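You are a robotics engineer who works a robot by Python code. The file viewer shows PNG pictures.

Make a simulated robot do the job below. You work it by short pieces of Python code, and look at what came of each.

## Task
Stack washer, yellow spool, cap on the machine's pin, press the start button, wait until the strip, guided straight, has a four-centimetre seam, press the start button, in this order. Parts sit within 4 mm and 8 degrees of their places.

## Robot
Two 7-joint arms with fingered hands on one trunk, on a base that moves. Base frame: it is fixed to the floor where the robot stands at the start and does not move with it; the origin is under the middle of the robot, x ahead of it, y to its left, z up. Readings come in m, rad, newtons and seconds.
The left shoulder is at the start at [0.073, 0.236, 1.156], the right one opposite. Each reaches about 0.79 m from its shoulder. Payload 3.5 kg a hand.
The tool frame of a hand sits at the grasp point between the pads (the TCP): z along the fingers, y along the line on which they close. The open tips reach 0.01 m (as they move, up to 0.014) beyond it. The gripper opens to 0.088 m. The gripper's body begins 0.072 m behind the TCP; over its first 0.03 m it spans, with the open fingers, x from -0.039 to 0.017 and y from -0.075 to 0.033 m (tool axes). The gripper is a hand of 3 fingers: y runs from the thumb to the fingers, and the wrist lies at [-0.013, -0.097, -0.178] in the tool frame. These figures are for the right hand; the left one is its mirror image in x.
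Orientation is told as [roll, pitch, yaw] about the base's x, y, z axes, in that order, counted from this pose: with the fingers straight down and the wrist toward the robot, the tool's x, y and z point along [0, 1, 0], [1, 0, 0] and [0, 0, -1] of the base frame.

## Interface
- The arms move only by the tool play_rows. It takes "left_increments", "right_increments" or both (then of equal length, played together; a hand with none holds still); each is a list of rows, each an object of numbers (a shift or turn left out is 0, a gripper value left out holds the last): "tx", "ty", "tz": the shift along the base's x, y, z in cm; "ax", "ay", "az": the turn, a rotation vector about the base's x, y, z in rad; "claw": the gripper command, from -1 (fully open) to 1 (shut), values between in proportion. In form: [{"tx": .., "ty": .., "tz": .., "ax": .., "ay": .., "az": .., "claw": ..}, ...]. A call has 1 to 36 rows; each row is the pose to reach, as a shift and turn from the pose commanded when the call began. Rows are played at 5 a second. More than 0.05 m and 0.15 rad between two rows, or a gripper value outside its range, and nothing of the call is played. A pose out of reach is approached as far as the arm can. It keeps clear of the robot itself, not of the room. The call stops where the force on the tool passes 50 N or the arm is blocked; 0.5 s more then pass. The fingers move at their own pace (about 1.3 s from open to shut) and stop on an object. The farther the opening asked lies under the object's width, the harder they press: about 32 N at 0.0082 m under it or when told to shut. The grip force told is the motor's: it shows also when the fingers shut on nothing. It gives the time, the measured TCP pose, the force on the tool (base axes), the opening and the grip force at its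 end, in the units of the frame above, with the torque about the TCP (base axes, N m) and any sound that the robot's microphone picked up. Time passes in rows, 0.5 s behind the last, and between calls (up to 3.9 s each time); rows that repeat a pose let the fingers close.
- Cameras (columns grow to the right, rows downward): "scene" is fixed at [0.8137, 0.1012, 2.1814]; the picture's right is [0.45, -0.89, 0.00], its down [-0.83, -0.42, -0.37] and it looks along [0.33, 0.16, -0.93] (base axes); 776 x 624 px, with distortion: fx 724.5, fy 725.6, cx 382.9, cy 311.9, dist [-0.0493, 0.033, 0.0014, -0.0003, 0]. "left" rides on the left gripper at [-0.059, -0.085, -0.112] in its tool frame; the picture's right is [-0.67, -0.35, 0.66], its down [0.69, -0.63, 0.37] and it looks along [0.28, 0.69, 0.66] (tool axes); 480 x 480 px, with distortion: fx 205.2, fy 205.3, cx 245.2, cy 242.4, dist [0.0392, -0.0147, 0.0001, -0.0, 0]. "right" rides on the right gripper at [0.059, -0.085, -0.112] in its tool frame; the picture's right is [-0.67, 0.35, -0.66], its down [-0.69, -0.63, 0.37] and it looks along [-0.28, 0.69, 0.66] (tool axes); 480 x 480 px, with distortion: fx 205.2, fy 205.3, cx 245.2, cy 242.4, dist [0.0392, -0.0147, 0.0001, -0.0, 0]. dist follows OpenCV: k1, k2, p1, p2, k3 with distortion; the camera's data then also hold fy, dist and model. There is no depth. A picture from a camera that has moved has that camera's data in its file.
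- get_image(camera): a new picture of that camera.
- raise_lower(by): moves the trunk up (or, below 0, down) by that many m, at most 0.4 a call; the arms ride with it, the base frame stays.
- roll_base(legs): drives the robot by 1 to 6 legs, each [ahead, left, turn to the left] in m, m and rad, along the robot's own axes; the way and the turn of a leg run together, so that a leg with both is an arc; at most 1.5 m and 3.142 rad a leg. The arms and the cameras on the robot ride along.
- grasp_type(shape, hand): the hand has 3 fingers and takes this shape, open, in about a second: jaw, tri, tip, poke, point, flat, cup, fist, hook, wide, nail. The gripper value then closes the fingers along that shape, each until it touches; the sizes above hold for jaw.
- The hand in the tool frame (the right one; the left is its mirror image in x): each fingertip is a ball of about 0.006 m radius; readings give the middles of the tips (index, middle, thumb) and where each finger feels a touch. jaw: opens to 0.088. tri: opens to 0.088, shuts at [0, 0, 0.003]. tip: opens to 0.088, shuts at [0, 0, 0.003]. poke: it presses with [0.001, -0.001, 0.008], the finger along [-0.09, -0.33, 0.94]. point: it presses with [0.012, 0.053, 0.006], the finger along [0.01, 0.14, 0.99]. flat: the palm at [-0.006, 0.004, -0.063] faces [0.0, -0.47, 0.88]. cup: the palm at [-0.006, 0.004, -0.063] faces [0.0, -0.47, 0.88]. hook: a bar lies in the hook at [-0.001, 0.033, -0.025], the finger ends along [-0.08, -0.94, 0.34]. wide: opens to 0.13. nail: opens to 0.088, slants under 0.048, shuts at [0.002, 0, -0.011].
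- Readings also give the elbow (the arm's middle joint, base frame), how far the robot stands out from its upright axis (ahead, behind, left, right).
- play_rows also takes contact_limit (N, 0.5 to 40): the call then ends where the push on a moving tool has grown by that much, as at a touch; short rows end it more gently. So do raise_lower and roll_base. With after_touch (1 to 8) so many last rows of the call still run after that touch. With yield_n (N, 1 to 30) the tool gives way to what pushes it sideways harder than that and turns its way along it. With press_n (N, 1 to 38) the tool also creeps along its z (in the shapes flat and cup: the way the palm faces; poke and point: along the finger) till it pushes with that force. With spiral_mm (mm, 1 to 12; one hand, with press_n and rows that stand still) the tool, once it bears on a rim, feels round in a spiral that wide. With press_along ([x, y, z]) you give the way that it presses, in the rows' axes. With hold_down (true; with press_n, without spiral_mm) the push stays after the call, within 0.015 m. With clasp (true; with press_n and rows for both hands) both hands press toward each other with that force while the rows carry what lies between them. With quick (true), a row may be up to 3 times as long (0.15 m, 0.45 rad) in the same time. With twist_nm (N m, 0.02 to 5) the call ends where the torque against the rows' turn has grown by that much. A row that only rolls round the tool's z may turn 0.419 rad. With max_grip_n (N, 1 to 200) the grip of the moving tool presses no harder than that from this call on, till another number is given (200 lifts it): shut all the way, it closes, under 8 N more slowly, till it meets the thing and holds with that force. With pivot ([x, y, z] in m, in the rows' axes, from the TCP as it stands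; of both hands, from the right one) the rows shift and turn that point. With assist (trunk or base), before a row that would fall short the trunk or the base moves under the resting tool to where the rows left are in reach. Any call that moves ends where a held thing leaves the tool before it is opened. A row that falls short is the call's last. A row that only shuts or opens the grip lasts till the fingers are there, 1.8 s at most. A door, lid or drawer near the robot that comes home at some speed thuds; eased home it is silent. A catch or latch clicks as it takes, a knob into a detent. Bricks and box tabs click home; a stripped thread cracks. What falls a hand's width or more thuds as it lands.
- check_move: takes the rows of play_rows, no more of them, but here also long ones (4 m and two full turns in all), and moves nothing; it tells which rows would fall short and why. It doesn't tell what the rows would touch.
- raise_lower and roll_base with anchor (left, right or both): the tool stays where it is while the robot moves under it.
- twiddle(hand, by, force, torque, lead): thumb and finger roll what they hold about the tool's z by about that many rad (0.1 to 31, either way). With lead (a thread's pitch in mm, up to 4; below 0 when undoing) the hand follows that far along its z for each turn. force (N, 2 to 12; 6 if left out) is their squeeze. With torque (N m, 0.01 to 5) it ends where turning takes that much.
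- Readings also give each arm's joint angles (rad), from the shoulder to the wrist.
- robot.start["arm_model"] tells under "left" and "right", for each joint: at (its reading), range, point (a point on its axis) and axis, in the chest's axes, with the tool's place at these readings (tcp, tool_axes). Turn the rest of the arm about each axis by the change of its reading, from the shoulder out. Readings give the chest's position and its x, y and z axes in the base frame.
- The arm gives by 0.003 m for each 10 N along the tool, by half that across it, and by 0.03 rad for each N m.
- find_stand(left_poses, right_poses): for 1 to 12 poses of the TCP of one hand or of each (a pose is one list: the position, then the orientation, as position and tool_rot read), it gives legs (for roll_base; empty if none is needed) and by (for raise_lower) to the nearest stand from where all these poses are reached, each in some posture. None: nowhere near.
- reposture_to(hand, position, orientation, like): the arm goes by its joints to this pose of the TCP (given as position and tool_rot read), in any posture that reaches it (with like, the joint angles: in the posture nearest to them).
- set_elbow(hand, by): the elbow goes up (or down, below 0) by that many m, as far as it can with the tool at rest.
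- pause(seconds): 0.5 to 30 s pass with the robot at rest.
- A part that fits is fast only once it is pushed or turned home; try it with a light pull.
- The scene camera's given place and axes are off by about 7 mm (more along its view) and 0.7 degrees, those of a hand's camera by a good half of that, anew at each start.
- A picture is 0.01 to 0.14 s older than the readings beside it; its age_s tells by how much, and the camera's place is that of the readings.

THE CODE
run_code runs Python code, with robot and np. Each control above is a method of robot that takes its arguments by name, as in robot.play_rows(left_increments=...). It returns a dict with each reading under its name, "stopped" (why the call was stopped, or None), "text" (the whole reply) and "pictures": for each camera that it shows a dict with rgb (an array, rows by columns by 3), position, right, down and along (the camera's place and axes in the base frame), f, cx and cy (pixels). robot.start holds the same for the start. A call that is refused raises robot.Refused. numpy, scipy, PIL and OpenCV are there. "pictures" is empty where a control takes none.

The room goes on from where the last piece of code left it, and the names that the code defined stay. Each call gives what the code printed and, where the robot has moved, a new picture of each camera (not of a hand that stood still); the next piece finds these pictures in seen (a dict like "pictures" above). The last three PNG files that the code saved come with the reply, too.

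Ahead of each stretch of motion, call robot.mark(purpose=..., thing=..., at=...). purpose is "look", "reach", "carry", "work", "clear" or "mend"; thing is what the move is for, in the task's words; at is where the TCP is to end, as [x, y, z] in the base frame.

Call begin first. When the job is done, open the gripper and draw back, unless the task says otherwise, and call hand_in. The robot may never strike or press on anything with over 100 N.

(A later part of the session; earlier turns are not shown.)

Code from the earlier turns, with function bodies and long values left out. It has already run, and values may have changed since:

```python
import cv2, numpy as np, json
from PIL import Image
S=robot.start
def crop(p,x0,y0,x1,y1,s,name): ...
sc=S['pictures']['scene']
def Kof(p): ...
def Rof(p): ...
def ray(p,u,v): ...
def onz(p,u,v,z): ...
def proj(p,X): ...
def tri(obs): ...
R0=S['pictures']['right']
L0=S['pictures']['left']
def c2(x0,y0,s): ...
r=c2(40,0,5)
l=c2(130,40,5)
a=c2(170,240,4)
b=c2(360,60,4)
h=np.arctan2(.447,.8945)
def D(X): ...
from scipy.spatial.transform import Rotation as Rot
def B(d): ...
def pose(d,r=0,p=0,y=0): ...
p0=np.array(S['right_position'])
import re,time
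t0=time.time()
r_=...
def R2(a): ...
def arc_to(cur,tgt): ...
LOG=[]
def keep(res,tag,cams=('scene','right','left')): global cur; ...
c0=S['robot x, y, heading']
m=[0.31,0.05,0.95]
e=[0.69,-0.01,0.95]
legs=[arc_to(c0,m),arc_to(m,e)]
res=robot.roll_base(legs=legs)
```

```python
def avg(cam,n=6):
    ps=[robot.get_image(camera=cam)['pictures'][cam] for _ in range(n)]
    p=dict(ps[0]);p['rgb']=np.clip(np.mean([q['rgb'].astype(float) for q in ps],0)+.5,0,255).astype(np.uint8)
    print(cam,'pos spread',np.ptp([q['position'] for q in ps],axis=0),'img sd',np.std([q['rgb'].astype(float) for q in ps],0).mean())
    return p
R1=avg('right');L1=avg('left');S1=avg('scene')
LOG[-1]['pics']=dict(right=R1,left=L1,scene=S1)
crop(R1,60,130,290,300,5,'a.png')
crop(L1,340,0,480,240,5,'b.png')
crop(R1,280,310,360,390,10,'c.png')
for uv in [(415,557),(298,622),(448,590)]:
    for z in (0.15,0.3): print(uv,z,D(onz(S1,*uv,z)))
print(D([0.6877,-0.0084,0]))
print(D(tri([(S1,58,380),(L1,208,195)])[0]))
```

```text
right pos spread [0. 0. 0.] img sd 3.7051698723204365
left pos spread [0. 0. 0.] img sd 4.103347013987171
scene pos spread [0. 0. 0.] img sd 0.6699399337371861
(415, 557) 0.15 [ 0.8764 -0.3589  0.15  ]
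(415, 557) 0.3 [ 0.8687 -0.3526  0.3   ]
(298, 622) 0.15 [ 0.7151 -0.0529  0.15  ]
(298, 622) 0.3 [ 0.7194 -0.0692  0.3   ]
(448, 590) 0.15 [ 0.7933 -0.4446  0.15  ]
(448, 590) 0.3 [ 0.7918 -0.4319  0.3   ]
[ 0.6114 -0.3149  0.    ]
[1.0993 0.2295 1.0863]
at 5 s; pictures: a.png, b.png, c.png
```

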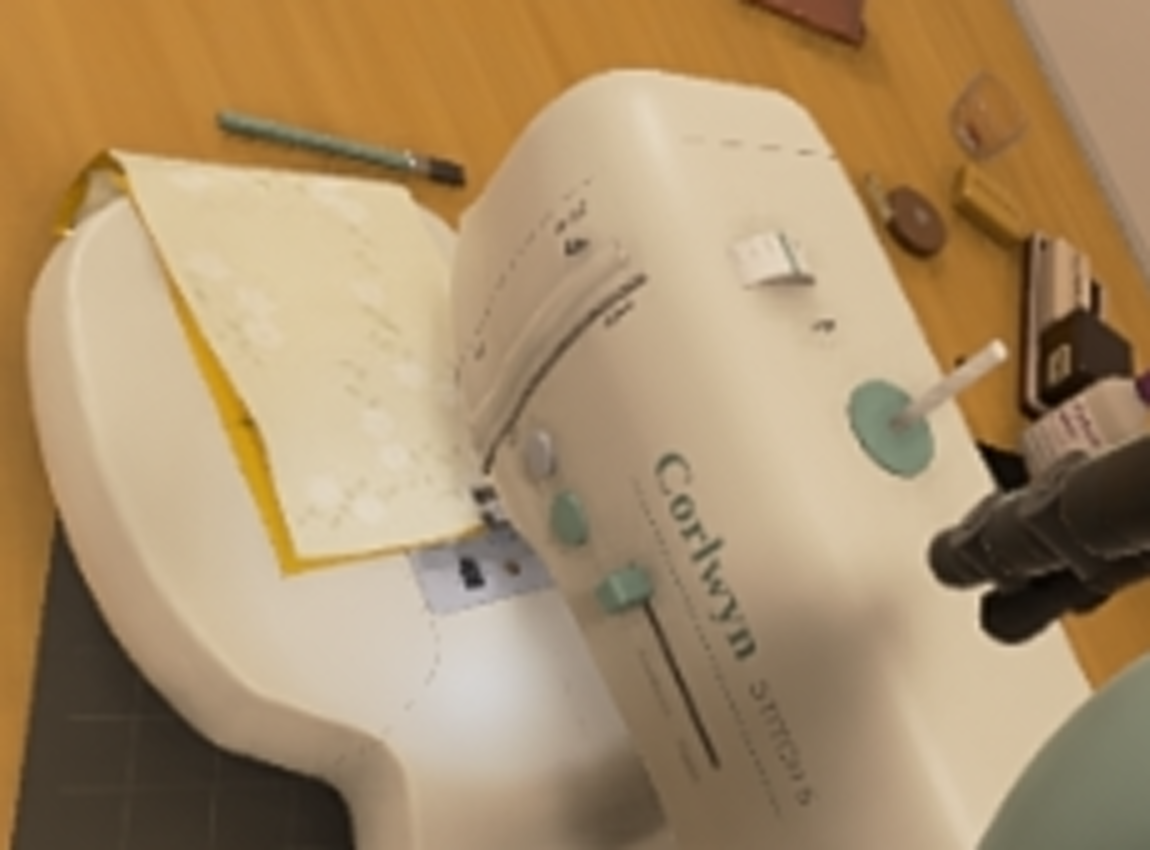

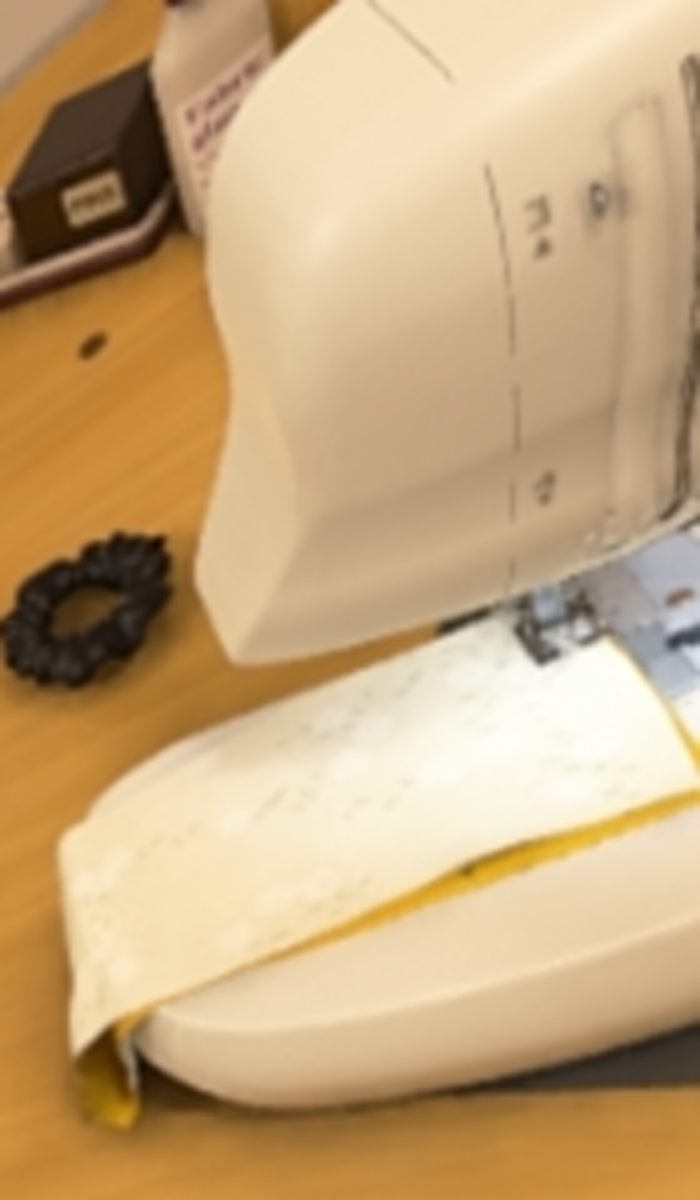

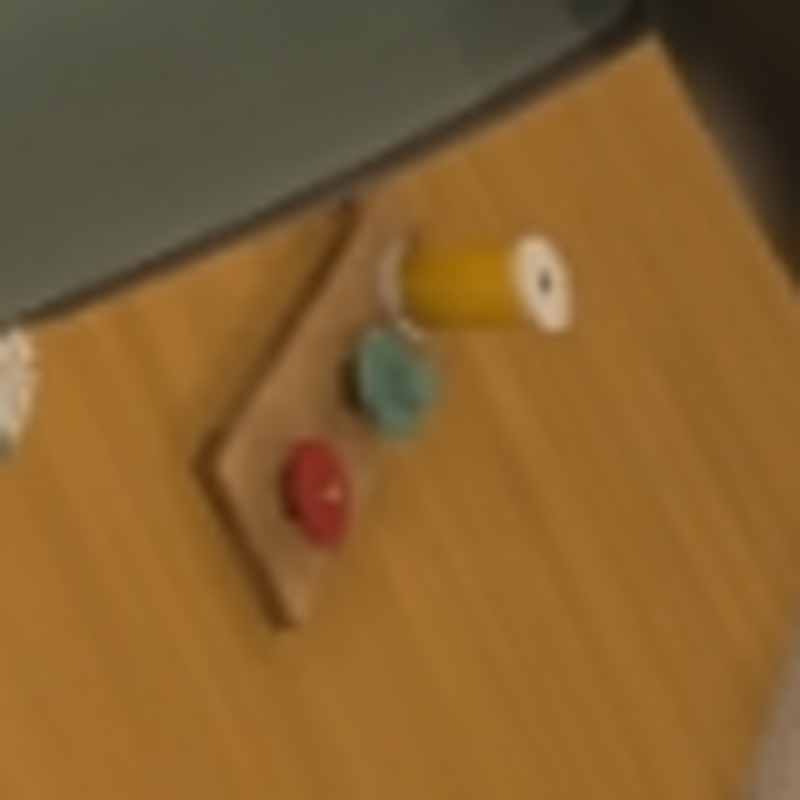

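```python
crop(S1,280,460,480,624,5,'a.png')
a1=c2(60,130,5);c1=c2(280,310,10)
for k,o in {'yspool':[(sc,*b(645,373)),(R0,*r(1010,338)),(L0,*l(374,450)),(R1,*c1(544,283))],
'washer':[(sc,*b(650,584)),(R0,*r(988,428)),(L0,*l(450,462)),(R1,*c1(320,493))],
'cap':[(sc,*b(643,495)),(R0,*r(988,392)),(L0,*l(420,465)),(R1,*c1(392,385))],
'pintop':[(sc,*a(534,197)),(L0,*l(78,635)),(R1,*a1(998,350))],
'pinbase':[(sc,*a(544,237)),(L0,*l(135,670)),(R1,*a1(893,428))],
'btn':[(sc,*a(511,420)),(L0,*l(254,765)),(R1,*a1(568,520))],
}.items():
    X,e=tri(o);print(k,X,D(X),e)
print('loop',D(tri([(sc,425,519),(R0,132,225)])[0]),tri([(sc,425,519),(R0,132,225)])[1])
for uv in [(400,500),(408,514),(420,519),(432,516),(438,500)]: print(D(onz(sc,*uv,0.003)))
```

```text
yspool [1.7821 0.2272 0.8081] [ 1.6957 -0.5934  0.8081] [0.012, 0.0046, 0.0024, 0.0108]
washer [1.6838 0.175  0.7664] [ 1.5844 -0.5962  0.7664] [0.0127, 0.0038, 0.002, 0.0094]
cap [1.7293 0.2017 0.774 ] [ 1.6371 -0.5926  0.774 ] [0.0109, 0.0038, 0.0019, 0.0101]
pintop [1.191  0.4264 1.0692] [ 1.256  -0.1509  1.0692] [0.0112, 0.0058, 0.0058]
pinbase [1.1896 0.4251 1.0283] [ 1.2542 -0.1515  1.0283] [0.0116, 0.0052, 0.0065]
btn [1.1308 0.4187 0.9451] [ 1.1987 -0.131   0.9451] [0.0121, 0.0051, 0.0073]
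loop [ 0.9816 -0.4118  0.054 ] [0.019, 0.019]
[ 1.0437 -0.3234  0.003 ]
[ 1.0036 -0.3465  0.003 ]
[ 0.9894 -0.3813  0.003 ]
[ 0.9979 -0.4165  0.003 ]
[ 1.0435 -0.4352  0.003 ]
at 5 s; pictures: a.png
```

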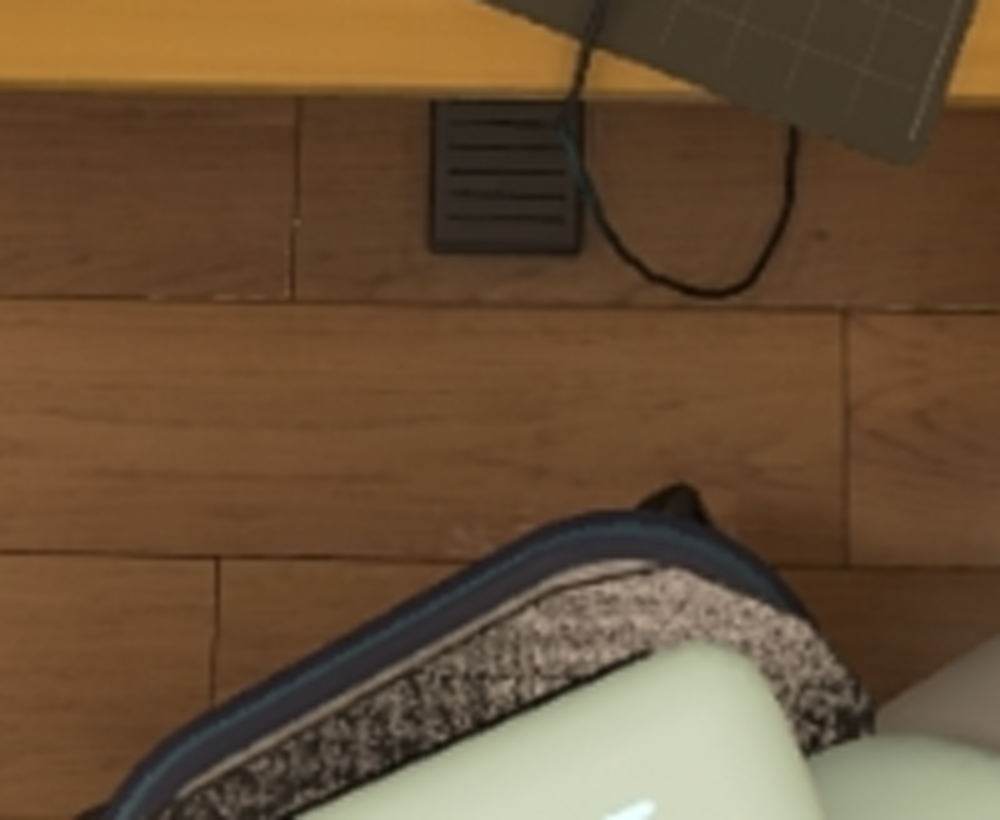

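```python
t=B([0.755,-0.478,0]);legs=[arc_to(cur['robot x, y, heading'],[t[0],t[1],h+0.72])];print(legs)
res=robot.roll_base(legs=legs);print(res['text'])
def keep(res,tag,cams=('scene','right','left'),n=5):
    global cur
    cur=res; pics={}
    for c in cams:
        ps=[robot.get_image(camera=c)['pictures'][c] for _ in range(n if c!='scene' else 2)]
        p=dict(ps[-1]);p['rgb']=np.clip(np.mean([q['rgb'].astype(float) for q in ps],0)+.5,0,255).astype(np.uint8);pics[c]=p
    LOG.append(dict(tag=tag,res=res,pics=pics)); return pics
P2=keep(res,'drive2')
```

```text
[[0.025561827126036458, -0.21626121744178758, 0.23142399540882663]]
time: 7.6
left_position: [0.8673, 0.4722, 1.1047]
left_tool_rot: [0.001, 0.002, 1.189]
left_ft_force: [-0.5, 0.1, -0.1]
left_moment: [0.02, 0.02, 0.0]
left_grip_width: 0.0878
left_grasp_force: 0.0
left_shape: jaw
left_fingertips: [[-0.0043, 0.049, 0.002], [0.0092, 0.0496, 0.0033], [0.0005, -0.05, 0.0008]]
left_joint angles: [1.356, 1.257, -0.695, 2.016, 1.862, -1.943, 1.632]
left_elbow: [0.5554, 0.3364, 1.1792]
right_position: [1.231, 0.311, 1.104]
right_tool_rot: [0.001, 0.004, 1.188]
right_ft_force: [-0.5, 0.4, 0.0]
right_moment: [-0.02, -0.02, -0.02]
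right_grip_width: 0.0878
right_grasp_force: 0.1
right_shape: jaw
right_fingertips: [[0.0051, 0.0492, 0.0023], [-0.0092, 0.05, 0.0029], [-0.0003, -0.0498, 0.0007]]
right_joint angles: [1.85, 1.281, -1.288, 2.075, -2.295, 1.653, -2.381]
right_elbow: [1.3969, 0.0016, 1.2656]
trunk travel left (down, up): [-0.225, 0.23]
robot x, y, heading: [0.8834, -0.0885, 1.184]
stands out: [0.576, 0.256, 0.537, 0.505]
chest position: [0.8927, -0.0721, 1.1481]
chest axes: [[0.3711, 0.9175, -0.143], [-0.927, 0.375, 0.0001], [0.0537, 0.1325, 0.9897]]
at 8 s; pictures: scene, right, left
```

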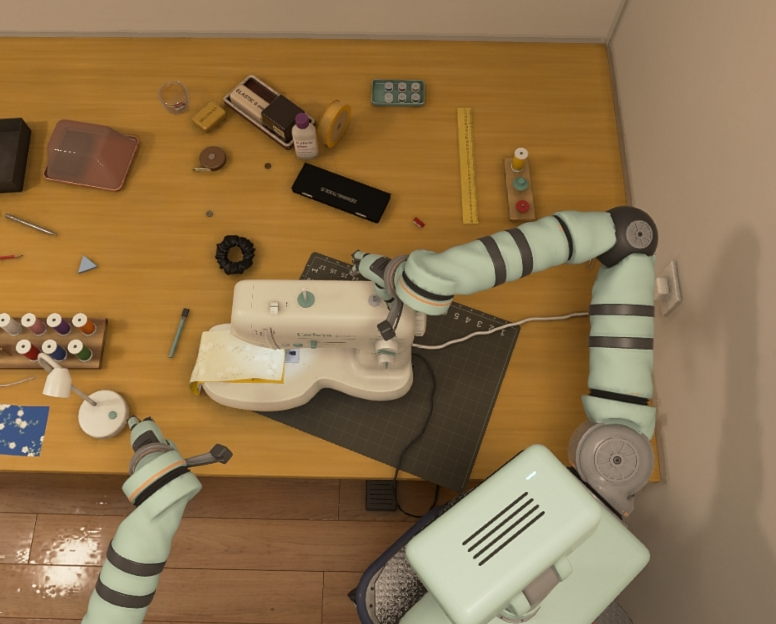

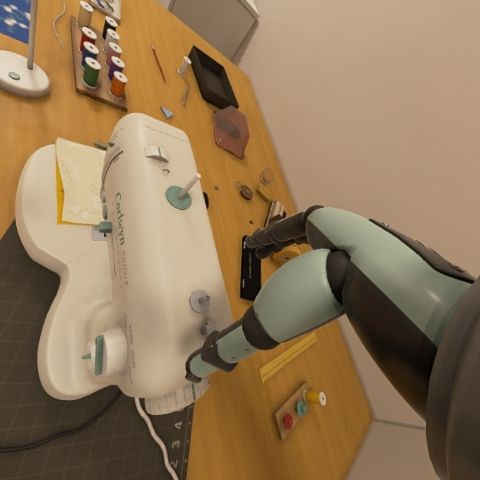

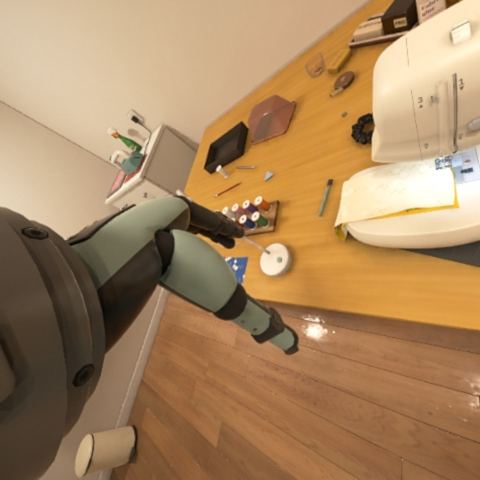

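```python
from scipy.optimize import least_squares
from scipy.spatial.transform import Slerp
T0=np.array([[0,1,0],[1,0,0],[0,0,-1.]]).T
def Rt(rpy): return Rot.from_euler('xyz',rpy).as_matrix()@T0
def rpy_of(R): return Rot.from_matrix(R@T0.T).as_euler('xyz')
AM=S['arm_model']
def fk(hand,q):
    m=AM[hand];R=np.eye(3);t=np.zeros(3);pts=[]
    for i in range(7):
        p=np.array(m['point'][i]);ax=np.array(m['axis'][i]);pts.append(R@p+t)
        Ri=Rot.from_rotvec(ax/np.linalg.norm(ax)*(q[i]-m['at'][i])).as_matrix()
        t=t+R@(p-Ri@p);R=R@Ri
    return R@np.array(m['tcp'])+t,R@np.array(m['tool_axes']).T,np.array(pts)
def chest(res): return np.array(res['chest position']),np.array(res['chest axes']).T
cp,cR=chest(cur);p_,R_,pts=fk('right',cur['right_joint angles'])
print(cp+cR@p_,cur['right_position'],cp+cR@pts[3],cur['right_elbow'],np.abs(cR@R_-Rt(cur['right_tool_rot'])).max())
cp,cR=chest(S);print(cp+cR@np.array(AM['right']['tcp']),S['right_position'])
print(np.array(S['chest axes']), np.array(cur['chest axes']))
```

```text
[1.2292 0.3078 1.1077] [1.231, 0.311, 1.104] [ 1.396  -0.0004  1.2654] [1.3969, 0.0016, 1.2656] 0.005728298546903744
[ 0.4953 -0.1692  1.1079] [0.4984, -0.1697, 1.1051]
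[[ 0.9897  0.     -0.143 ]
 [ 0.      1.     -0.0002]
 [ 0.143   0.0002  0.9897]] [[ 0.3711  0.9175 -0.143 ]
 [-0.927   0.375   0.0001]
 [ 0.0537  0.1325  0.9897]]
at 8 s; pictures: none, as the robot has not moved
```

```python
from scipy.interpolate import PchipInterpolator
def tcp(hand,res=None):
    res=res or cur
    return np.array(res[hand+'_position'],float),Rt(res[hand+'_tool_rot'])
def mkrows(hand,wps,v=0.035,w=0.12,n=None,claw=None,start=None,ease=True):
    """wps: list of (pos, R or None); smooth rows through them. claw: None, value or (from,to)"""
    p0,R0_=start if start is not None else tcp(hand)
    P=[p0];Rs=[R0_]
    for p,R in wps:
        P.append(np.array(p,float));Rs.append(Rs[-1] if R is None else R)
    P=np.array(P);rv=np.array([Rot.from_matrix(R@R0_.T).as_rotvec() for R in Rs])
    for i in range(1,len(rv)):
        nn=np.linalg.norm(rv[i])
        if nn>1e-6:
            alt=rv[i]*(1-2*np.pi/nn)
            if np.linalg.norm(alt-rv[i-1])<np.linalg.norm(rv[i]-rv[i-1]): rv[i]=alt
    seg=np.maximum(np.maximum(np.linalg.norm(np.diff(P,axis=0),axis=1)/v,np.linalg.norm(np.diff(rv,axis=0),axis=1)/w),1e-3)
    s=np.r_[0,np.cumsum(seg)]
    f=PchipInterpolator(s,np.c_[P-p0,rv])
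    N=n or int(np.ceil(s[-1]*(1.2 if ease else 1)))+ (1 if ease else 0)
    u=np.arange(1,N+1)/N
    if ease:
        g=np.linspace(0,1,201);vel=np.minimum(1,np.minimum(g,1-g)/0.2*0.8+0.2);cu=np.r_[0,np.cumsum((vel[1:]+vel[:-1])/2)];u=np.interp(u,g,cu/cu[-1])
    rows=[]
    for i,x in enumerate(f(u*s[-1])):
        r_=dict(tx=x[0]*100,ty=x[1]*100,tz=x[2]*100,ax=x[3],ay=x[4],az=x[5])
        if claw is not None: r_['claw']=claw if np.isscalar(claw) else claw[0]+(claw[1]-claw[0])*(i+1)/N
        rows.append({k:float(q) for k,q in r_.items()})
    return rows
def RD(yaw=0,pitch=0,roll=0): return Rt([roll,pitch,yaw+h])
def ik(hand,p,R,q0,ch,wq=0.02):
    cp,cR=ch;lim=np.array(AM[hand]['range'])
    def f(q):
        pp,RR,_=fk(hand,q)
        return np.r_[(cp+cR@pp-p)*10,Rot.from_matrix(cR@RR@R.T).as_rotvec()*2,wq*(q-q0)]
    q0=np.array(q0,float)
    s=least_squares(f,np.clip(q0,lim[:,0]+1e-3,lim[:,1]-1e-3),bounds=(lim[:,0],lim[:,1]))
    return s.x,np.linalg.norm(s.fun[:3])/10,np.linalg.norm(s.fun[3:6])/2
for dd,yw in ((1.55,0),(1.55,0.3),(1.58,0.15),(1.5,0.3)):
    rows=mkrows('right',[(B([dd,-0.57,1.09]),RD(yw))])
    print(dd,yw,len(rows),robot.check_move(right_increments=rows)['text'])
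    q=np.array(cur['right_joint angles']);p0_,R0_=tcp('right')
    for r_ in rows:
        q,e1,e2=ik('right',p0_+np.array([r_['tx'],r_['ty'],r_['tz']])/100,Rot.from_rotvec([r_['ax'],r_['ay'],r_['az']]).as_matrix()@R0_,q,chest(cur))
    print(q,e1,e2,D(chest(cur)[0]+chest(cur)[1]@fk('right',q)[2][3]))
```

```text
1.55 0 16 every row is in reach
right fingertips at the last pose, as now bent (base frame): [[1.681, 0.208, 1.09], [1.688, 0.196, 1.089], [1.595, 0.159, 1.091]]
[ 1.5986  1.6913 -1.3992  1.315  -2.1351  1.3659 -2.7442] 1.447391557028193e-06 8.087145288519724e-06 [ 1.2183 -0.7458  1.2408]
1.55 0.3 16 right hand would fall short: row 15, 16 (row 15: joint 7 at its end (1 is at the shoulder); short by 0.006 m and 0.0 rad; another posture of the arm reaches the last pose; with assist the robot looks for a place from which the rows are in reach)
right fingertips at the last pose, as now bent (base frame): [[1.672, 0.219, 1.09], [1.682, 0.209, 1.089], [1.603, 0.147, 1.091]]
[ 2.3578  1.6629 -2.4253  1.2826 -1.5891  0.9572 -3.002 ] 0.0021375959666378812 0.022395224174366346 [ 1.2022 -0.7405  1.2883]
1.58 0.15 17 every row is in reach
right fingertips at the last pose, as now bent (base frame): [[1.704, 0.227, 1.09], [1.713, 0.216, 1.089], [1.626, 0.166, 1.091]]
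[ 1.7137  1.6118 -1.5813  1.0926 -1.8883  1.2134 -3.002 ] 9.02098945750052e-05 0.0008606077623174213 [ 1.2289 -0.723   1.2447]
1.5 0.3 15 every row is in reach
right fingertips at the last pose, as now bent (base frame): [[1.627, 0.196, 1.09], [1.637, 0.187, 1.089], [1.559, 0.125, 1.091]]
[ 1.5755  1.8692 -1.3942  1.555  -1.9281  1.2193 -2.9331] 1.1127946252478696e-06 8.281040966001315e-06 [ 1.1859 -0.7879  1.2487]
at 8 s; pictures: scene
```

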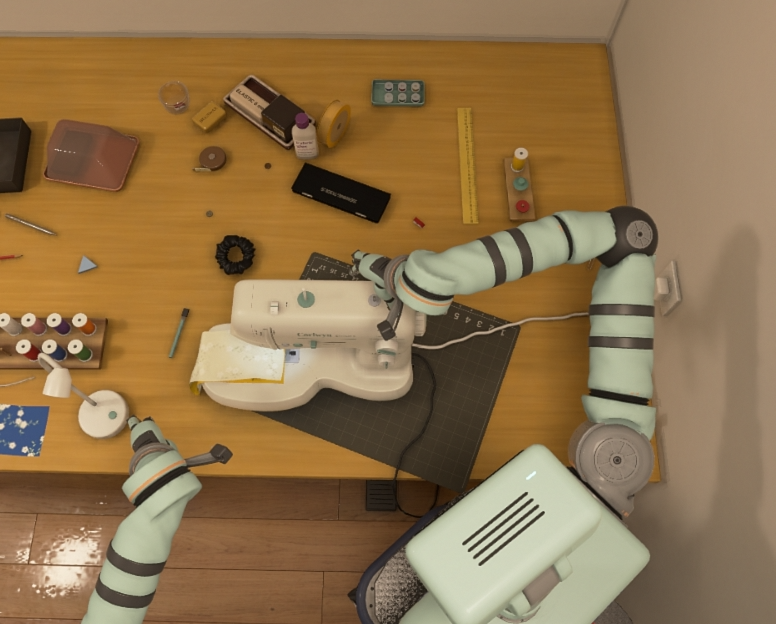

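```python
def chest_est(dx,z,pitch,res=None):
    x,y,hd=(res or cur)['robot x, y, heading']
    return np.array([x+dx*np.cos(hd),y+dx*np.sin(hd),z]),Rot.from_euler('ZY',[hd,pitch]).as_matrix()
rng=np.random.default_rng(0)
def sols(hand,p,R,ch,n=40):
    lim=np.array(AM[hand]['range']);out=[]
    for i in range(n):
        q0=rng.uniform(lim[:,0],lim[:,1]);q0[:4]=np.array([1.6,1.2,-1.1,1.5])+rng.normal(0,.4,4)
        q,e1,e2=ik(hand,p,R,q0,ch,0.003)
        if e1<1e-3 and e2<5e-3: out.append((q,D(ch[0]+ch[1]@fk(hand,q)[2][3])))
    return out
che=chest_est(0.135,0.955,0.45)
for nm,d,yw in (('washer',[1.585,-.596,.766],0),('spool',[1.696,-.593,.80],0),('spool',[1.696,-.593,.80],-0.3),('pin',[1.256,-.15,1.10],0.9),('pin',[1.256,-.15,1.10],1.4)):
    print(nm,yw)
    o=sols('right',B(d),RD(yw),che,14)
    for q,e in sorted(o,key=lambda t:(np.sign(t[0][5]),t[1][2])): print('  ',q.round(2),e.round(3))
print('socket',D(tri([(sc,660,289),(R0,*r(1228,635)),(L0,*l(615,108))])[0]))
```

```text
washer 0
   [ 0.86  0.73  0.98  1.61  0.91 -2.21  0.69] [ 1.278 -0.578  0.75 ]
   [ 1.68  2.07 -1.65  1.63  1.59 -0.82  1.12] [ 1.248 -0.734  1.039]
   [ 1.51  2.07 -1.5   1.63  1.61 -0.79  1.12] [ 1.249 -0.731  1.045]
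   [ 1.43  2.07 -1.44  1.63  1.62 -0.78  1.12] [ 1.249 -0.729  1.047]
   [ 1.15  2.08 -1.21  1.62  1.65 -0.73  1.11] [ 1.25  -0.723  1.056]
   [ 0.97  2.1  -1.07  1.62  1.68 -0.69  1.11] [ 1.251 -0.718  1.062]
   [ 0.6   2.15 -0.79  1.6   1.75 -0.59  1.08] [ 1.253 -0.703  1.079]
   [-0.1   2.48 -0.57  1.56  2.86 -0.16  0.15] [ 1.266 -0.607  1.126]
   [0.9  0.7  1.01 1.61 2.43 2.22 2.21] [ 1.28  -0.566  0.75 ]
   [ 1.61  2.07 -1.59  1.63 -1.97  0.81 -2.45] [ 1.248 -0.733  1.042]
   [ 1.47  2.07 -1.48  1.63 -1.94  0.79 -2.43] [ 1.249 -0.73   1.046]
   [ 1.23  2.08 -1.27  1.62 -1.88  0.74 -2.41] [ 1.25  -0.725  1.054]
spool 0
   [ 0.99  1.31  0.22  0.86  1.22 -1.54  0.65] [ 1.326 -0.638  0.894]
   [ 1.21  1.65 -0.79  0.87  1.79 -1.13  0.68] [ 1.318 -0.664  0.972]
   [ 1.35  1.68 -1.04  0.88  1.86 -1.07  0.66] [ 1.318 -0.662  0.984]
   [ 1.46  1.69 -1.2   0.89  1.91 -1.03  0.65] [ 1.317 -0.66   0.991]
   [ 1.52  1.7  -1.3   0.89  1.93 -1.01  0.64] [ 1.317 -0.659  0.995]
   [ 1.59  1.7  -1.4   0.89  1.96 -0.99  0.63] [ 1.317 -0.657  0.999]
   [ 0.99  1.3   0.24  0.86 -2.86  1.56  2.87] [ 1.327 -0.636  0.892]
   [ 0.96  1.42 -0.    0.86 -2.57  1.43  3.  ] [ 1.323 -0.653  0.915]
spool -0.3
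   [ 1.09  1.52 -0.4   0.89  1.43 -1.43  1.13] [ 1.325 -0.652  0.941]
   [ 1.11  1.53 -0.46  0.9   1.46 -1.41  1.13] [ 1.325 -0.652  0.945]
   [ 1.17  1.57 -0.6   0.9   1.52 -1.36  1.13] [ 1.324 -0.654  0.956]
   [ 1.53  1.66 -1.25  0.92  1.71 -1.18  1.13] [ 1.322 -0.65   0.991]
   [ 1.58  1.67 -1.33  0.92  1.73 -1.16  1.12] [ 1.322 -0.649  0.994]
   [ 2.03  1.66 -1.99  0.92  1.89 -1.01  1.09] [ 1.322 -0.636  1.022]
   [ 1.61  1.67 -1.38  0.92 -2.03  1.15 -2.65] [ 1.322 -0.648  0.997]
   [ 1.8   1.67 -1.65  0.92 -1.93  1.09 -2.62] [ 1.322 -0.644  1.008]
   [ 2.34  1.57 -2.57  0.9  -1.46  0.85 -2.59] [ 1.323 -0.616  1.046]
   [ 2.34  1.57 -2.57  0.9  -1.46  0.85 -2.59] [ 1.323 -0.616  1.046]
pin 0.9
   [ 2.58  1.08 -1.22  1.6   2.34 -2.03  1.63] [ 1.289 -0.473  1.142]
   [ 2.6   1.09 -1.25  1.6   2.34 -2.01  1.61] [ 1.287 -0.475  1.145]
   [ 2.84  1.11 -1.62  1.6   2.37 -1.74  1.45] [ 1.26  -0.499  1.181]
   [ 2.85  1.11 -1.63  1.6   2.37 -1.73  1.44] [ 1.259 -0.499  1.182]
   [ 2.97  1.1  -1.81  1.6   2.41 -1.61  1.36] [ 1.243 -0.507  1.199]
   [ 2.97  1.1  -1.81  1.6   2.41 -1.61  1.36] [ 1.243 -0.507  1.199]
   [ 2.28  0.91 -0.71  1.59 -2.84  2.6   3.  ] [ 1.308 -0.418  1.083]
   [ 2.97  1.1  -1.81  1.6  -1.69  1.61 -2.75] [ 1.243 -0.508  1.199]
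   [ 2.97  1.1  -1.81  1.6  -1.69  1.61 -2.75] [ 1.243 -0.508  1.199]
pin 1.4
   [ 2.33  1.06 -0.88  1.54  2.38 -2.02  1.12] [ 1.315 -0.461  1.096]
   [ 2.35  1.07 -0.91  1.54  2.39 -1.99  1.11] [ 1.314 -0.464  1.099]
   [ 2.44  1.12 -1.06  1.54  2.4  -1.87  1.03] [ 1.307 -0.478  1.115]
   [ 2.44  1.12 -1.07  1.54  2.41 -1.86  1.02] [ 1.307 -0.479  1.116]
   [ 2.82  1.18 -1.66  1.55  2.54 -1.51  0.76] [ 1.27  -0.514  1.172]
   [ 2.4   1.1  -1.01  1.54 -1.98  1.91  2.96] [ 1.31  -0.473  1.109]
   [ 2.97  1.16 -1.89  1.54 -1.31  1.39  3.  ] [ 1.251 -0.522  1.192]
socket [ 1.3408 -0.8256  0.8728]
at 8 s; pictures: none, as the robot has not moved
```

```python
def follow(hand,poses,q,ch,verbose=True):
    q=np.array(q,float)
    for (pa,Ra),(pb,Rb) in zip(poses[:-1],poses[1:]):
        sl=Slerp([0,1],Rot.from_matrix([Ra,Rb]));mn=9
        for u in np.linspace(0,1,9)[1:]:
            q,e1,e2=ik(hand,pa+(pb-pa)*u,sl(u).as_matrix(),q,ch)
            el=D(ch[0]+ch[1]@fk(hand,q)[2][3]);mn=min(mn,el[1])
        if verbose: print(D(pb).round(3),q.round(2),round(e1,4),round(e2,3),el.round(3),round(mn,3))
    return q
q=follow('right',[tcp('right'),(B([1.48,-.42,1.10]),RD(0.2)),(B([1.57,-.555,1.08]),RD(-.2))],cur['right_joint angles'],chest(cur))
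for yp in (0.3,0.6):
  print()
  follow('right',[(B([1.57,-.555,0.9]),RD(-.2)),(B([1.57,-.555,0.9]),RD(-.2)),(B([1.585,-.596,.766]),RD(-.2)),(B([1.696,-.593,.80]),RD(-.25)),(B([1.69,-.593,.87]),RD(-.25)),(B([1.5,-.4,1.09]),RD(0)),(B([1.256,-.15,1.13]),RD(yp)),(B([1.256,-.15,1.035]),RD(yp))],q,che)
```

```text
[ 1.48 -0.42  1.1 ] [ 1.7   1.51 -1.37  1.53 -2.27  1.51 -2.6 ] 0.0 0.0 [ 1.24  -0.696  1.245] -0.698
[ 1.57  -0.555  1.08 ] [ 1.61  1.56 -1.42  1.18 -2.27  1.47 -2.59] 0.0 0.0 [ 1.237 -0.711  1.234] -0.713

[ 1.57  -0.555  0.9  ] [ 1.76  2.06 -1.25  1.65 -2.24  1.53 -2.56] 0.0 0.0 [ 1.25  -0.728  1.048] -0.728
[ 1.585 -0.596  0.766] [ 1.63  2.04 -1.58  1.65 -2.15  0.99 -2.22] 0.0 0.0 [ 1.254 -0.728  1.038] -0.732
[ 1.696 -0.593  0.8  ] [ 1.71  1.68 -1.52  0.92 -1.93  1.09 -2.69] 0.0 0.0 [ 1.321 -0.649  1.003] -0.721
[ 1.69  -0.593  0.87 ] [ 1.89  1.71 -1.5   0.91 -2.06  1.3  -2.83] 0.0 0.0 [ 1.315 -0.651  1.023] -0.651
[ 1.5  -0.4   1.09] [ 2.72  1.61 -1.63  1.45 -2.57  2.27 -3.  ] 0.0 0.0 [ 1.293 -0.625  1.109] -0.674
[ 1.256 -0.15   1.13 ] [ 2.79  0.91 -1.45  1.39 -2.46  2.45 -2.7 ] 0.0 0.0 [ 1.241 -0.44   1.186] -0.613
[ 1.256 -0.15   1.035] [ 2.56  0.99 -1.34  1.72 -2.5   2.38 -2.42] 0.0 0.0 [ 1.285 -0.442  1.137] -0.443

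[ 1.57  -0.555  0.9  ] [ 1.76  2.06 -1.25  1.65 -2.24  1.53 -2.56] 0.0 0.0 [ 1.25  -0.728  1.048] -0.728
[ 1.585 -0.596  0.766] [ 1.63  2.04 -1.58  1.65 -2.15  0.99 -2.22] 0.0 0.0 [ 1.254 -0.728  1.038] -0.732
[ 1.696 -0.593  0.8  ] [ 1.71  1.68 -1.52  0.92 -1.93  1.09 -2.69] 0.0 0.0 [ 1.321 -0.649  1.003] -0.721
[ 1.69  -0.593  0.87 ] [ 1.89  1.71 -1.5   0.91 -2.06  1.3  -2.83] 0.0 0.0 [ 1.315 -0.651  1.023] -0.651
[ 1.5  -0.4   1.09] [ 2.72  1.61 -1.63  1.45 -2.57  2.27 -3.  ] 0.0 0.0 [ 1.293 -0.625  1.109] -0.674
[ 1.256 -0.15   1.13 ] [ 2.72  0.99 -1.34  1.46 -2.31  2.25 -2.8 ] 0.0 0.0 [ 1.261 -0.456  1.172] -0.615
[ 1.256 -0.15   1.035] [ 2.5   1.07 -1.26  1.78 -2.35  2.15 -2.53] 0.0 0.0 [ 1.299 -0.463  1.125] -0.463
at 8 s; pictures: none, as the robot has not moved
```

```python
def camrel(hand,p,res):
    t,R=tcp(hand,res); return R.T@(p['position']-t), Rof(p)@R
CR={k:camrel(k,P2[k],LOG[-1]['res']) for k in ('right','left')}
print(CR['right'],camrel('right',R1,LOG[0]['res']))
def simcam(hand,t,R):
    p=dict(P2[hand]);ct,cRr=CR[hand];M=cRr@R.T
    p.update(position=t+R@ct,right=M[0],down=M[1],along=M[2]);return p
parts=[B([1.585,-.596,.766]),B([1.637,-.593,.774]),B([1.696,-.593,.808])]
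for d in ([1.57,-.555,.88],[1.57,-.57,.88],[1.56,-.55,.86],[1.585,-.596,.82]):
    print(d,proj(simcam('right',B(d),RD(-.2)),parts).round(0).tolist())
rows=mkrows('right',[(B([1.48,-.42,1.105]),RD(0.2)),(B([1.57,-.555,1.08]),RD(-.2))],claw=(-1,-0.15))
print(len(rows),robot.check_move(right_increments=rows)['text'])
```

```text
(array([ 0.0605, -0.0866, -0.112 ]), array([[-0.6683,  0.3467, -0.6581],
       [-0.686 , -0.6296,  0.3648],
       [-0.2878,  0.6953,  0.6585]])) (array([ 0.0571, -0.0843, -0.1125]), array([[-0.6698,  0.3502, -0.6547],
       [-0.6861, -0.6288,  0.3657],
       [-0.2837,  0.6942,  0.6615]]))
[1.57, -0.555, 0.88] [[208.0, 308.0], [222.0, 270.0], [247.0, 228.0]]
[1.57, -0.57, 0.88] [[198.0, 303.0], [213.0, 264.0], [240.0, 222.0]]
[1.56, -0.55, 0.86] [[223.0, 299.0], [236.0, 261.0], [261.0, 220.0]]
[1.585, -0.596, 0.82] [[202.0, 295.0], [221.0, 246.0], [254.0, 194.0]]
17 every row is in reach
right fingertips at the last pose, as now bent (base frame): [[1.697, 0.221, 1.08], [1.701, 0.208, 1.079], [1.602, 0.191, 1.081]]
at 8 s; pictures: scene
```

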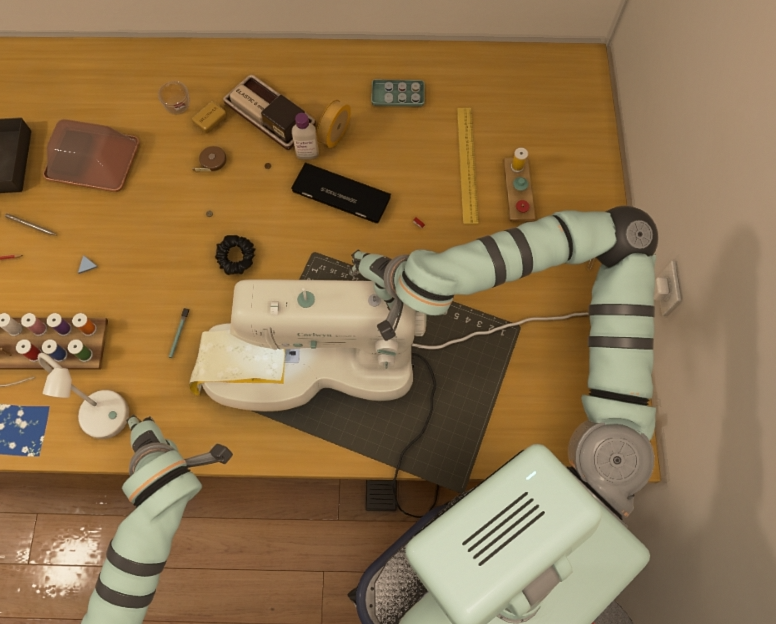

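```python
robot.mark(purpose='reach',thing='washer',at=[1.684,0.175,0.766])
res=robot.play_rows(right_increments=rows);print(res['text'])
P3=keep(res,'out')
print(D(res['right_elbow']),D(res['right_position']))
LOG.insert(0,dict(tag='start',res=S,pics=S['pictures']))
for L in LOG:
    for k in ('right','left'): print(L['tag'],k,camrel(k,L['pics'][k],L['res'])[0],L['pics'][k]['position'],L['res'][k+'_position'])
```

```text
time: 12.3
left_position: [0.8676, 0.472, 1.1048]
left_tool_rot: [0.001, 0.002, 1.189]
left_ft_force: [-0.6, -0.1, -0.3]
left_moment: [-0.02, 0.01, 0.01]
left_grip_width: 0.0878
left_grasp_force: 0.1
left_shape: jaw
left_fingertips: [[-0.0043, 0.049, 0.002], [0.0092, 0.0496, 0.0033], [0.0005, -0.05, 0.0008]]
left_joint angles: [1.356, 1.257, -0.695, 2.016, 1.862, -1.943, 1.63]
left_elbow: [0.5554, 0.3364, 1.1792]
right_position: [1.6506, 0.2042, 1.0811]
right_tool_rot: [-0.003, -0.005, 0.264]
right_ft_force: [0.1, 0.3, -1.3]
right_moment: [-0.01, -0.01, -0.01]
right_grip_width: 0.0499
right_grasp_force: 0.1
right_shape: jaw
right_fingertips: [[0.0051, 0.0308, 0.0026], [-0.0087, 0.0318, 0.0031], [-0.0004, -0.0321, 0.0015]]
right_joint angles: [1.606, 1.578, -1.395, 1.218, -2.297, 1.492, -2.583]
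right_elbow: [1.4215, -0.0911, 1.2334]
right joints allow a turn about the tool's z of: [1.047, -0.349]
trunk travel left (down, up): [-0.225, 0.23]
robot x, y, heading: [0.8832, -0.0884, 1.184]
stands out: [0.597, 0.256, 0.536, 0.655]
chest position: [0.893, -0.0724, 1.1481]
chest axes: [[0.371, 0.9176, -0.1429], [-0.9271, 0.3749, 0.0006], [0.0542, 0.1322, 0.9897]]
[ 1.2308 -0.7169  1.2334] [ 1.5678 -0.5552  1.0811]
start right [ 0.0593 -0.0846 -0.1105] [ 0.4142 -0.1104  1.2159] [0.4984, -0.1697, 1.1051]
start left [-0.0596 -0.0856 -0.1125] [0.4271 0.1696 1.2176] [0.5123, 0.2294, 1.1049]
drive1 right [ 0.0571 -0.0843 -0.1125] [1.0199 0.2645 1.2168] [1.1152, 0.2996, 1.104]
drive1 left [-0.058  -0.0854 -0.1128] [0.7995 0.439  1.2167] [0.8015, 0.5418, 1.1036]
drive2 right [ 0.0605 -0.0866 -0.112 ] [1.1428 0.2536 1.2164] [1.231, 0.311, 1.104]
drive2 left [-0.0554 -0.0846 -0.1118] [0.8874 0.3732 1.2166] [0.8673, 0.4722, 1.1047]
out right [ 0.0591 -0.0863 -0.1116] [1.5512 0.2389 1.1921] [1.6506, 0.2042, 1.0811]
out left [-0.0575 -0.0852 -0.1125] [0.8894 0.3717 1.2174] [0.8676, 0.472, 1.1048]
at 12 s; pictures: scene, right
```

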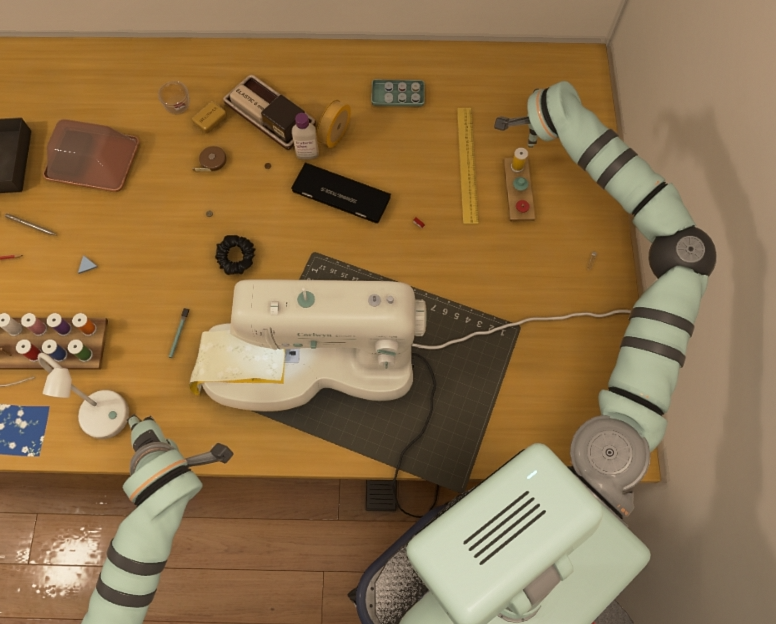

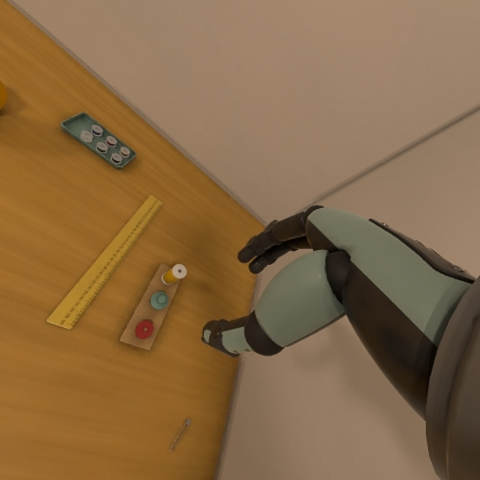

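```python
res=robot.raise_lower(by=-0.2);print(res['text'])
P4=keep(res,'down')
print(D(res['right_elbow']),D(res['right_position']),D(res['chest position']))
crop(P4['right'],150,180,300,360,6,'a.png')
```

```text
time: 15.2
left_position: [0.8656, 0.4706, 0.907]
left_tool_rot: [0.005, -0.001, 1.19]
left_ft_force: [0.6, 0.2, -1.2]
left_moment: [-0.04, 0.01, -0.01]
left_grip_width: 0.0878
left_grasp_force: 0.1
left_shape: jaw
left_fingertips: [[-0.0043, 0.049, 0.002], [0.0092, 0.0496, 0.0033], [0.0005, -0.05, 0.0008]]
left_joint angles: [1.941, 1.632, -0.785, 2.299, 2.178, -1.96, 1.81]
left_elbow: [0.5424, 0.3782, 0.998]
right_position: [1.6497, 0.2034, 0.8849]
right_tool_rot: [0.002, -0.003, 0.264]
right_ft_force: [0.5, 0.5, 0.3]
right_moment: [0.01, -0.01, 0.0]
right_grip_width: 0.0499
right_grasp_force: 0.1
right_shape: jaw
right_fingertips: [[0.0051, 0.0308, 0.0026], [-0.0087, 0.0318, 0.0031], [-0.0004, -0.0321, 0.0015]]
right_joint angles: [1.377, 2.035, -0.78, 1.56, -2.211, 1.59, -2.613]
right_elbow: [1.4348, -0.0977, 1.0133]
trunk travel left (down, up): [-0.025, 0.43]
robot x, y, heading: [0.8832, -0.0885, 1.184]
stands out: [0.595, 0.256, 0.553, 0.655]
chest position: [0.9293, 0.0162, 0.9172]
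chest axes: [[0.3317, 0.8211, -0.4645], [-0.9271, 0.3748, 0.0006], [0.1746, 0.4305, 0.8856]]
[ 1.2398 -0.7288  1.0133] [ 1.5666 -0.5555  0.8849] [ 0.8385 -0.4009  0.9172]
at 15 s; pictures: scene, right, left, a.png
```

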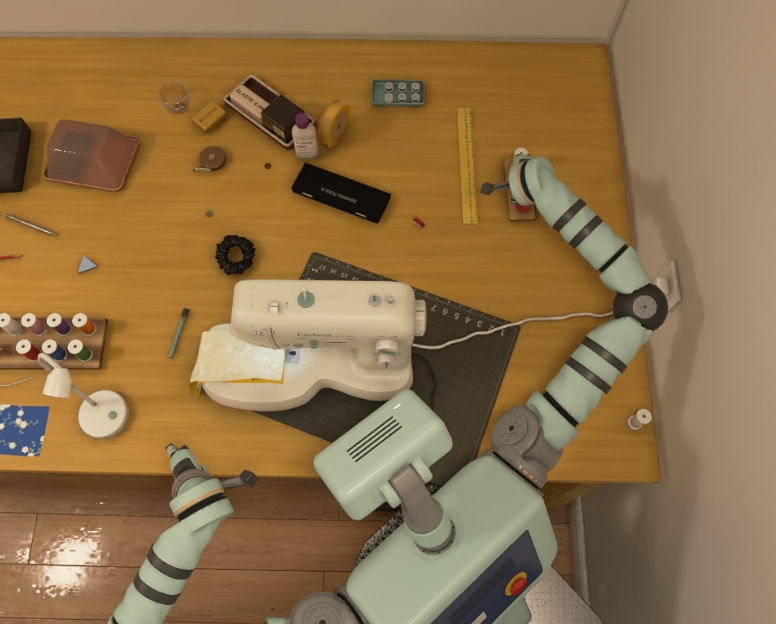

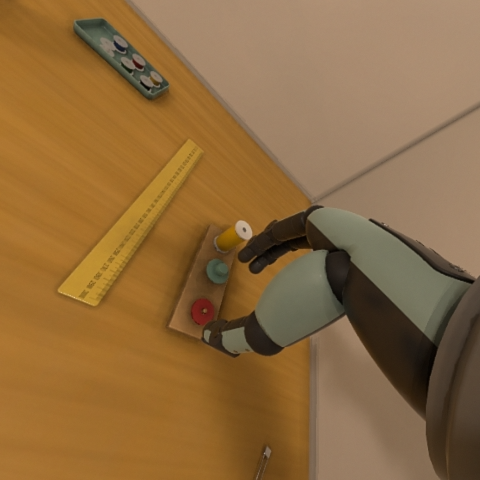

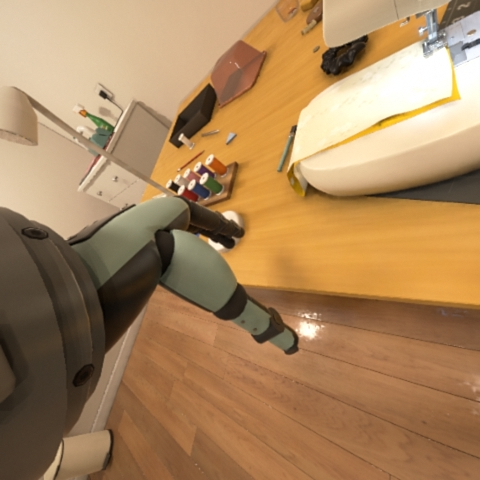

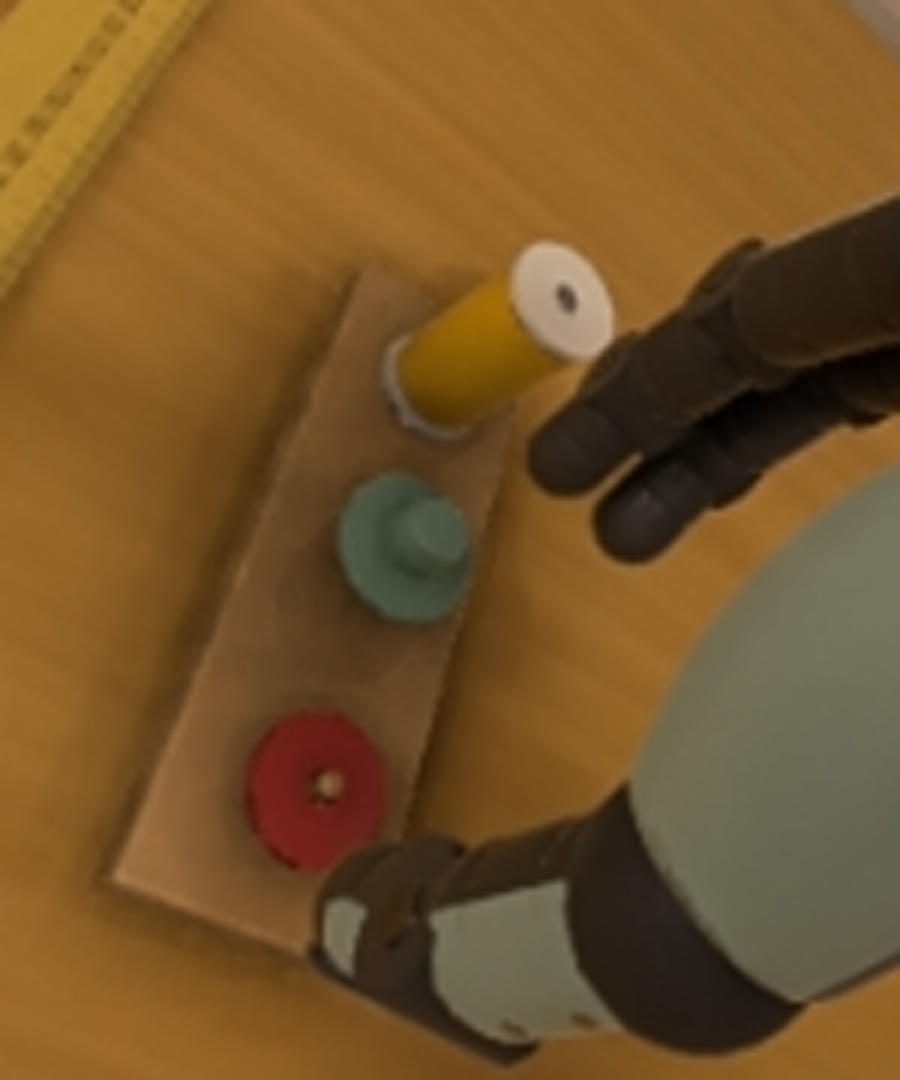

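```python
def orth(M):
    U,_,V=np.linalg.svd(M);return U@V
NOM={k:(np.array([0.059 if k=='right' else -0.059,-0.085,-0.112]),orth(np.mean([camrel(k,L['pics'][k],L['res'])[1] for L in LOG],0))) for k in ('right','left')}
EXT=dict(NOM)
def camof(L,hand='right',ext=None):
    t,R=tcp(hand,L['res']);ct,cRr=ext or EXT[hand];M=cRr@R.T
    p=dict(L['pics'][hand]);p.update(position=t+R@ct,right=M[0],down=M[1],along=M[2]);return p
def toolcam(L,hand='right',ext=None):
    ct,M=ext or EXT[hand];p=dict(L['pics'][hand]);p.update(position=ct,right=M[0],down=M[1],along=M[2]);return p
def sphere_outline(p,C,rad,n=48):
    d=np.array(C)-p['position'];L_=np.linalg.norm(d);d/=L_;u=np.cross(d,[0.3,0.5,1]);u/=np.linalg.norm(u);v=np.cross(d,u)
    t=np.linspace(0,2*np.pi,n);rr=rad*np.sqrt(1-(rad/L_)**2)
    return proj(p,np.array(C)-d*rad*rad/L_+rr*(np.outer(np.cos(t),u)+np.outer(np.sin(t),v)))
def circ(C,rad,n=64,R=None):
    t=np.linspace(0,2*np.pi,n);X=rad*np.c_[np.cos(t),np.sin(t),0*t]
    return np.array(C)+(X if R is None else X@R.T)
def view(p,x0,y0,x1,y1,s,curves=(),pts=(),gain=1.,gamma=1.,name=None):
    im=p['rgb'][y0:y1,x0:x1].astype(np.float32)
    c=cv2.resize(im,None,fx=s,fy=s,interpolation=cv2.INTER_CUBIC)
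    c=np.clip(255*(np.clip(c*gain,0,255)/255)**gamma,0,255).astype(np.uint8).copy()
    f=lambda q:((np.array(q,float)-[x0,y0]+.5)*s-.5)
    for cu in curves: cv2.polylines(c,[(f(cu)*16).round().astype(np.int32)],False,(0,255,0),1,cv2.LINE_AA,4)
    for q in pts: cv2.drawMarker(c,tuple(int(round(z)) for z in f(q)),(0,255,255),cv2.MARKER_CROSS,9,1)
    if name: Image.fromarray(c).save(name)
    return c
def tile(ims,name,cols=None):
    cols=cols or len(ims);H=max(i.shape[0] for i in ims);W=max(i.shape[1] for i in ims);rws=-(-len(ims)//cols)
    o=np.zeros((H*rws,W*cols,3),np.uint8)
    for k,i in enumerate(ims): o[k//cols*H:k//cols*H+i.shape[0],k%cols*W:k%cols*W+i.shape[1]]=i
    Image.fromarray(o).save(name)
ims=[]
for L in (LOG[0],LOG[3]):
    p=toolcam(L);ft=L['res']['right_fingertips'];cu=[sphere_outline(p,c,0.006) for c in ft]
    u=proj(p,ft).round().astype(int)
    ims.append(view(p,u[0,0]-25,u[0,1]-20,u[0,0]+30,u[0,1]+30,11,cu,gamma=.6))
    ims.append(view(p,u[2,0]-25,u[2,1]-25,u[2,0]+30,u[2,1]+25,11,cu,gamma=.6));print(u)
tile(ims,'a.png',2)
```

```text
[[254 236]
 [264 247]
 [206 350]]
[[247 250]
 [257 260]
 [219 321]]
at 15 s; pictures: a.png
```

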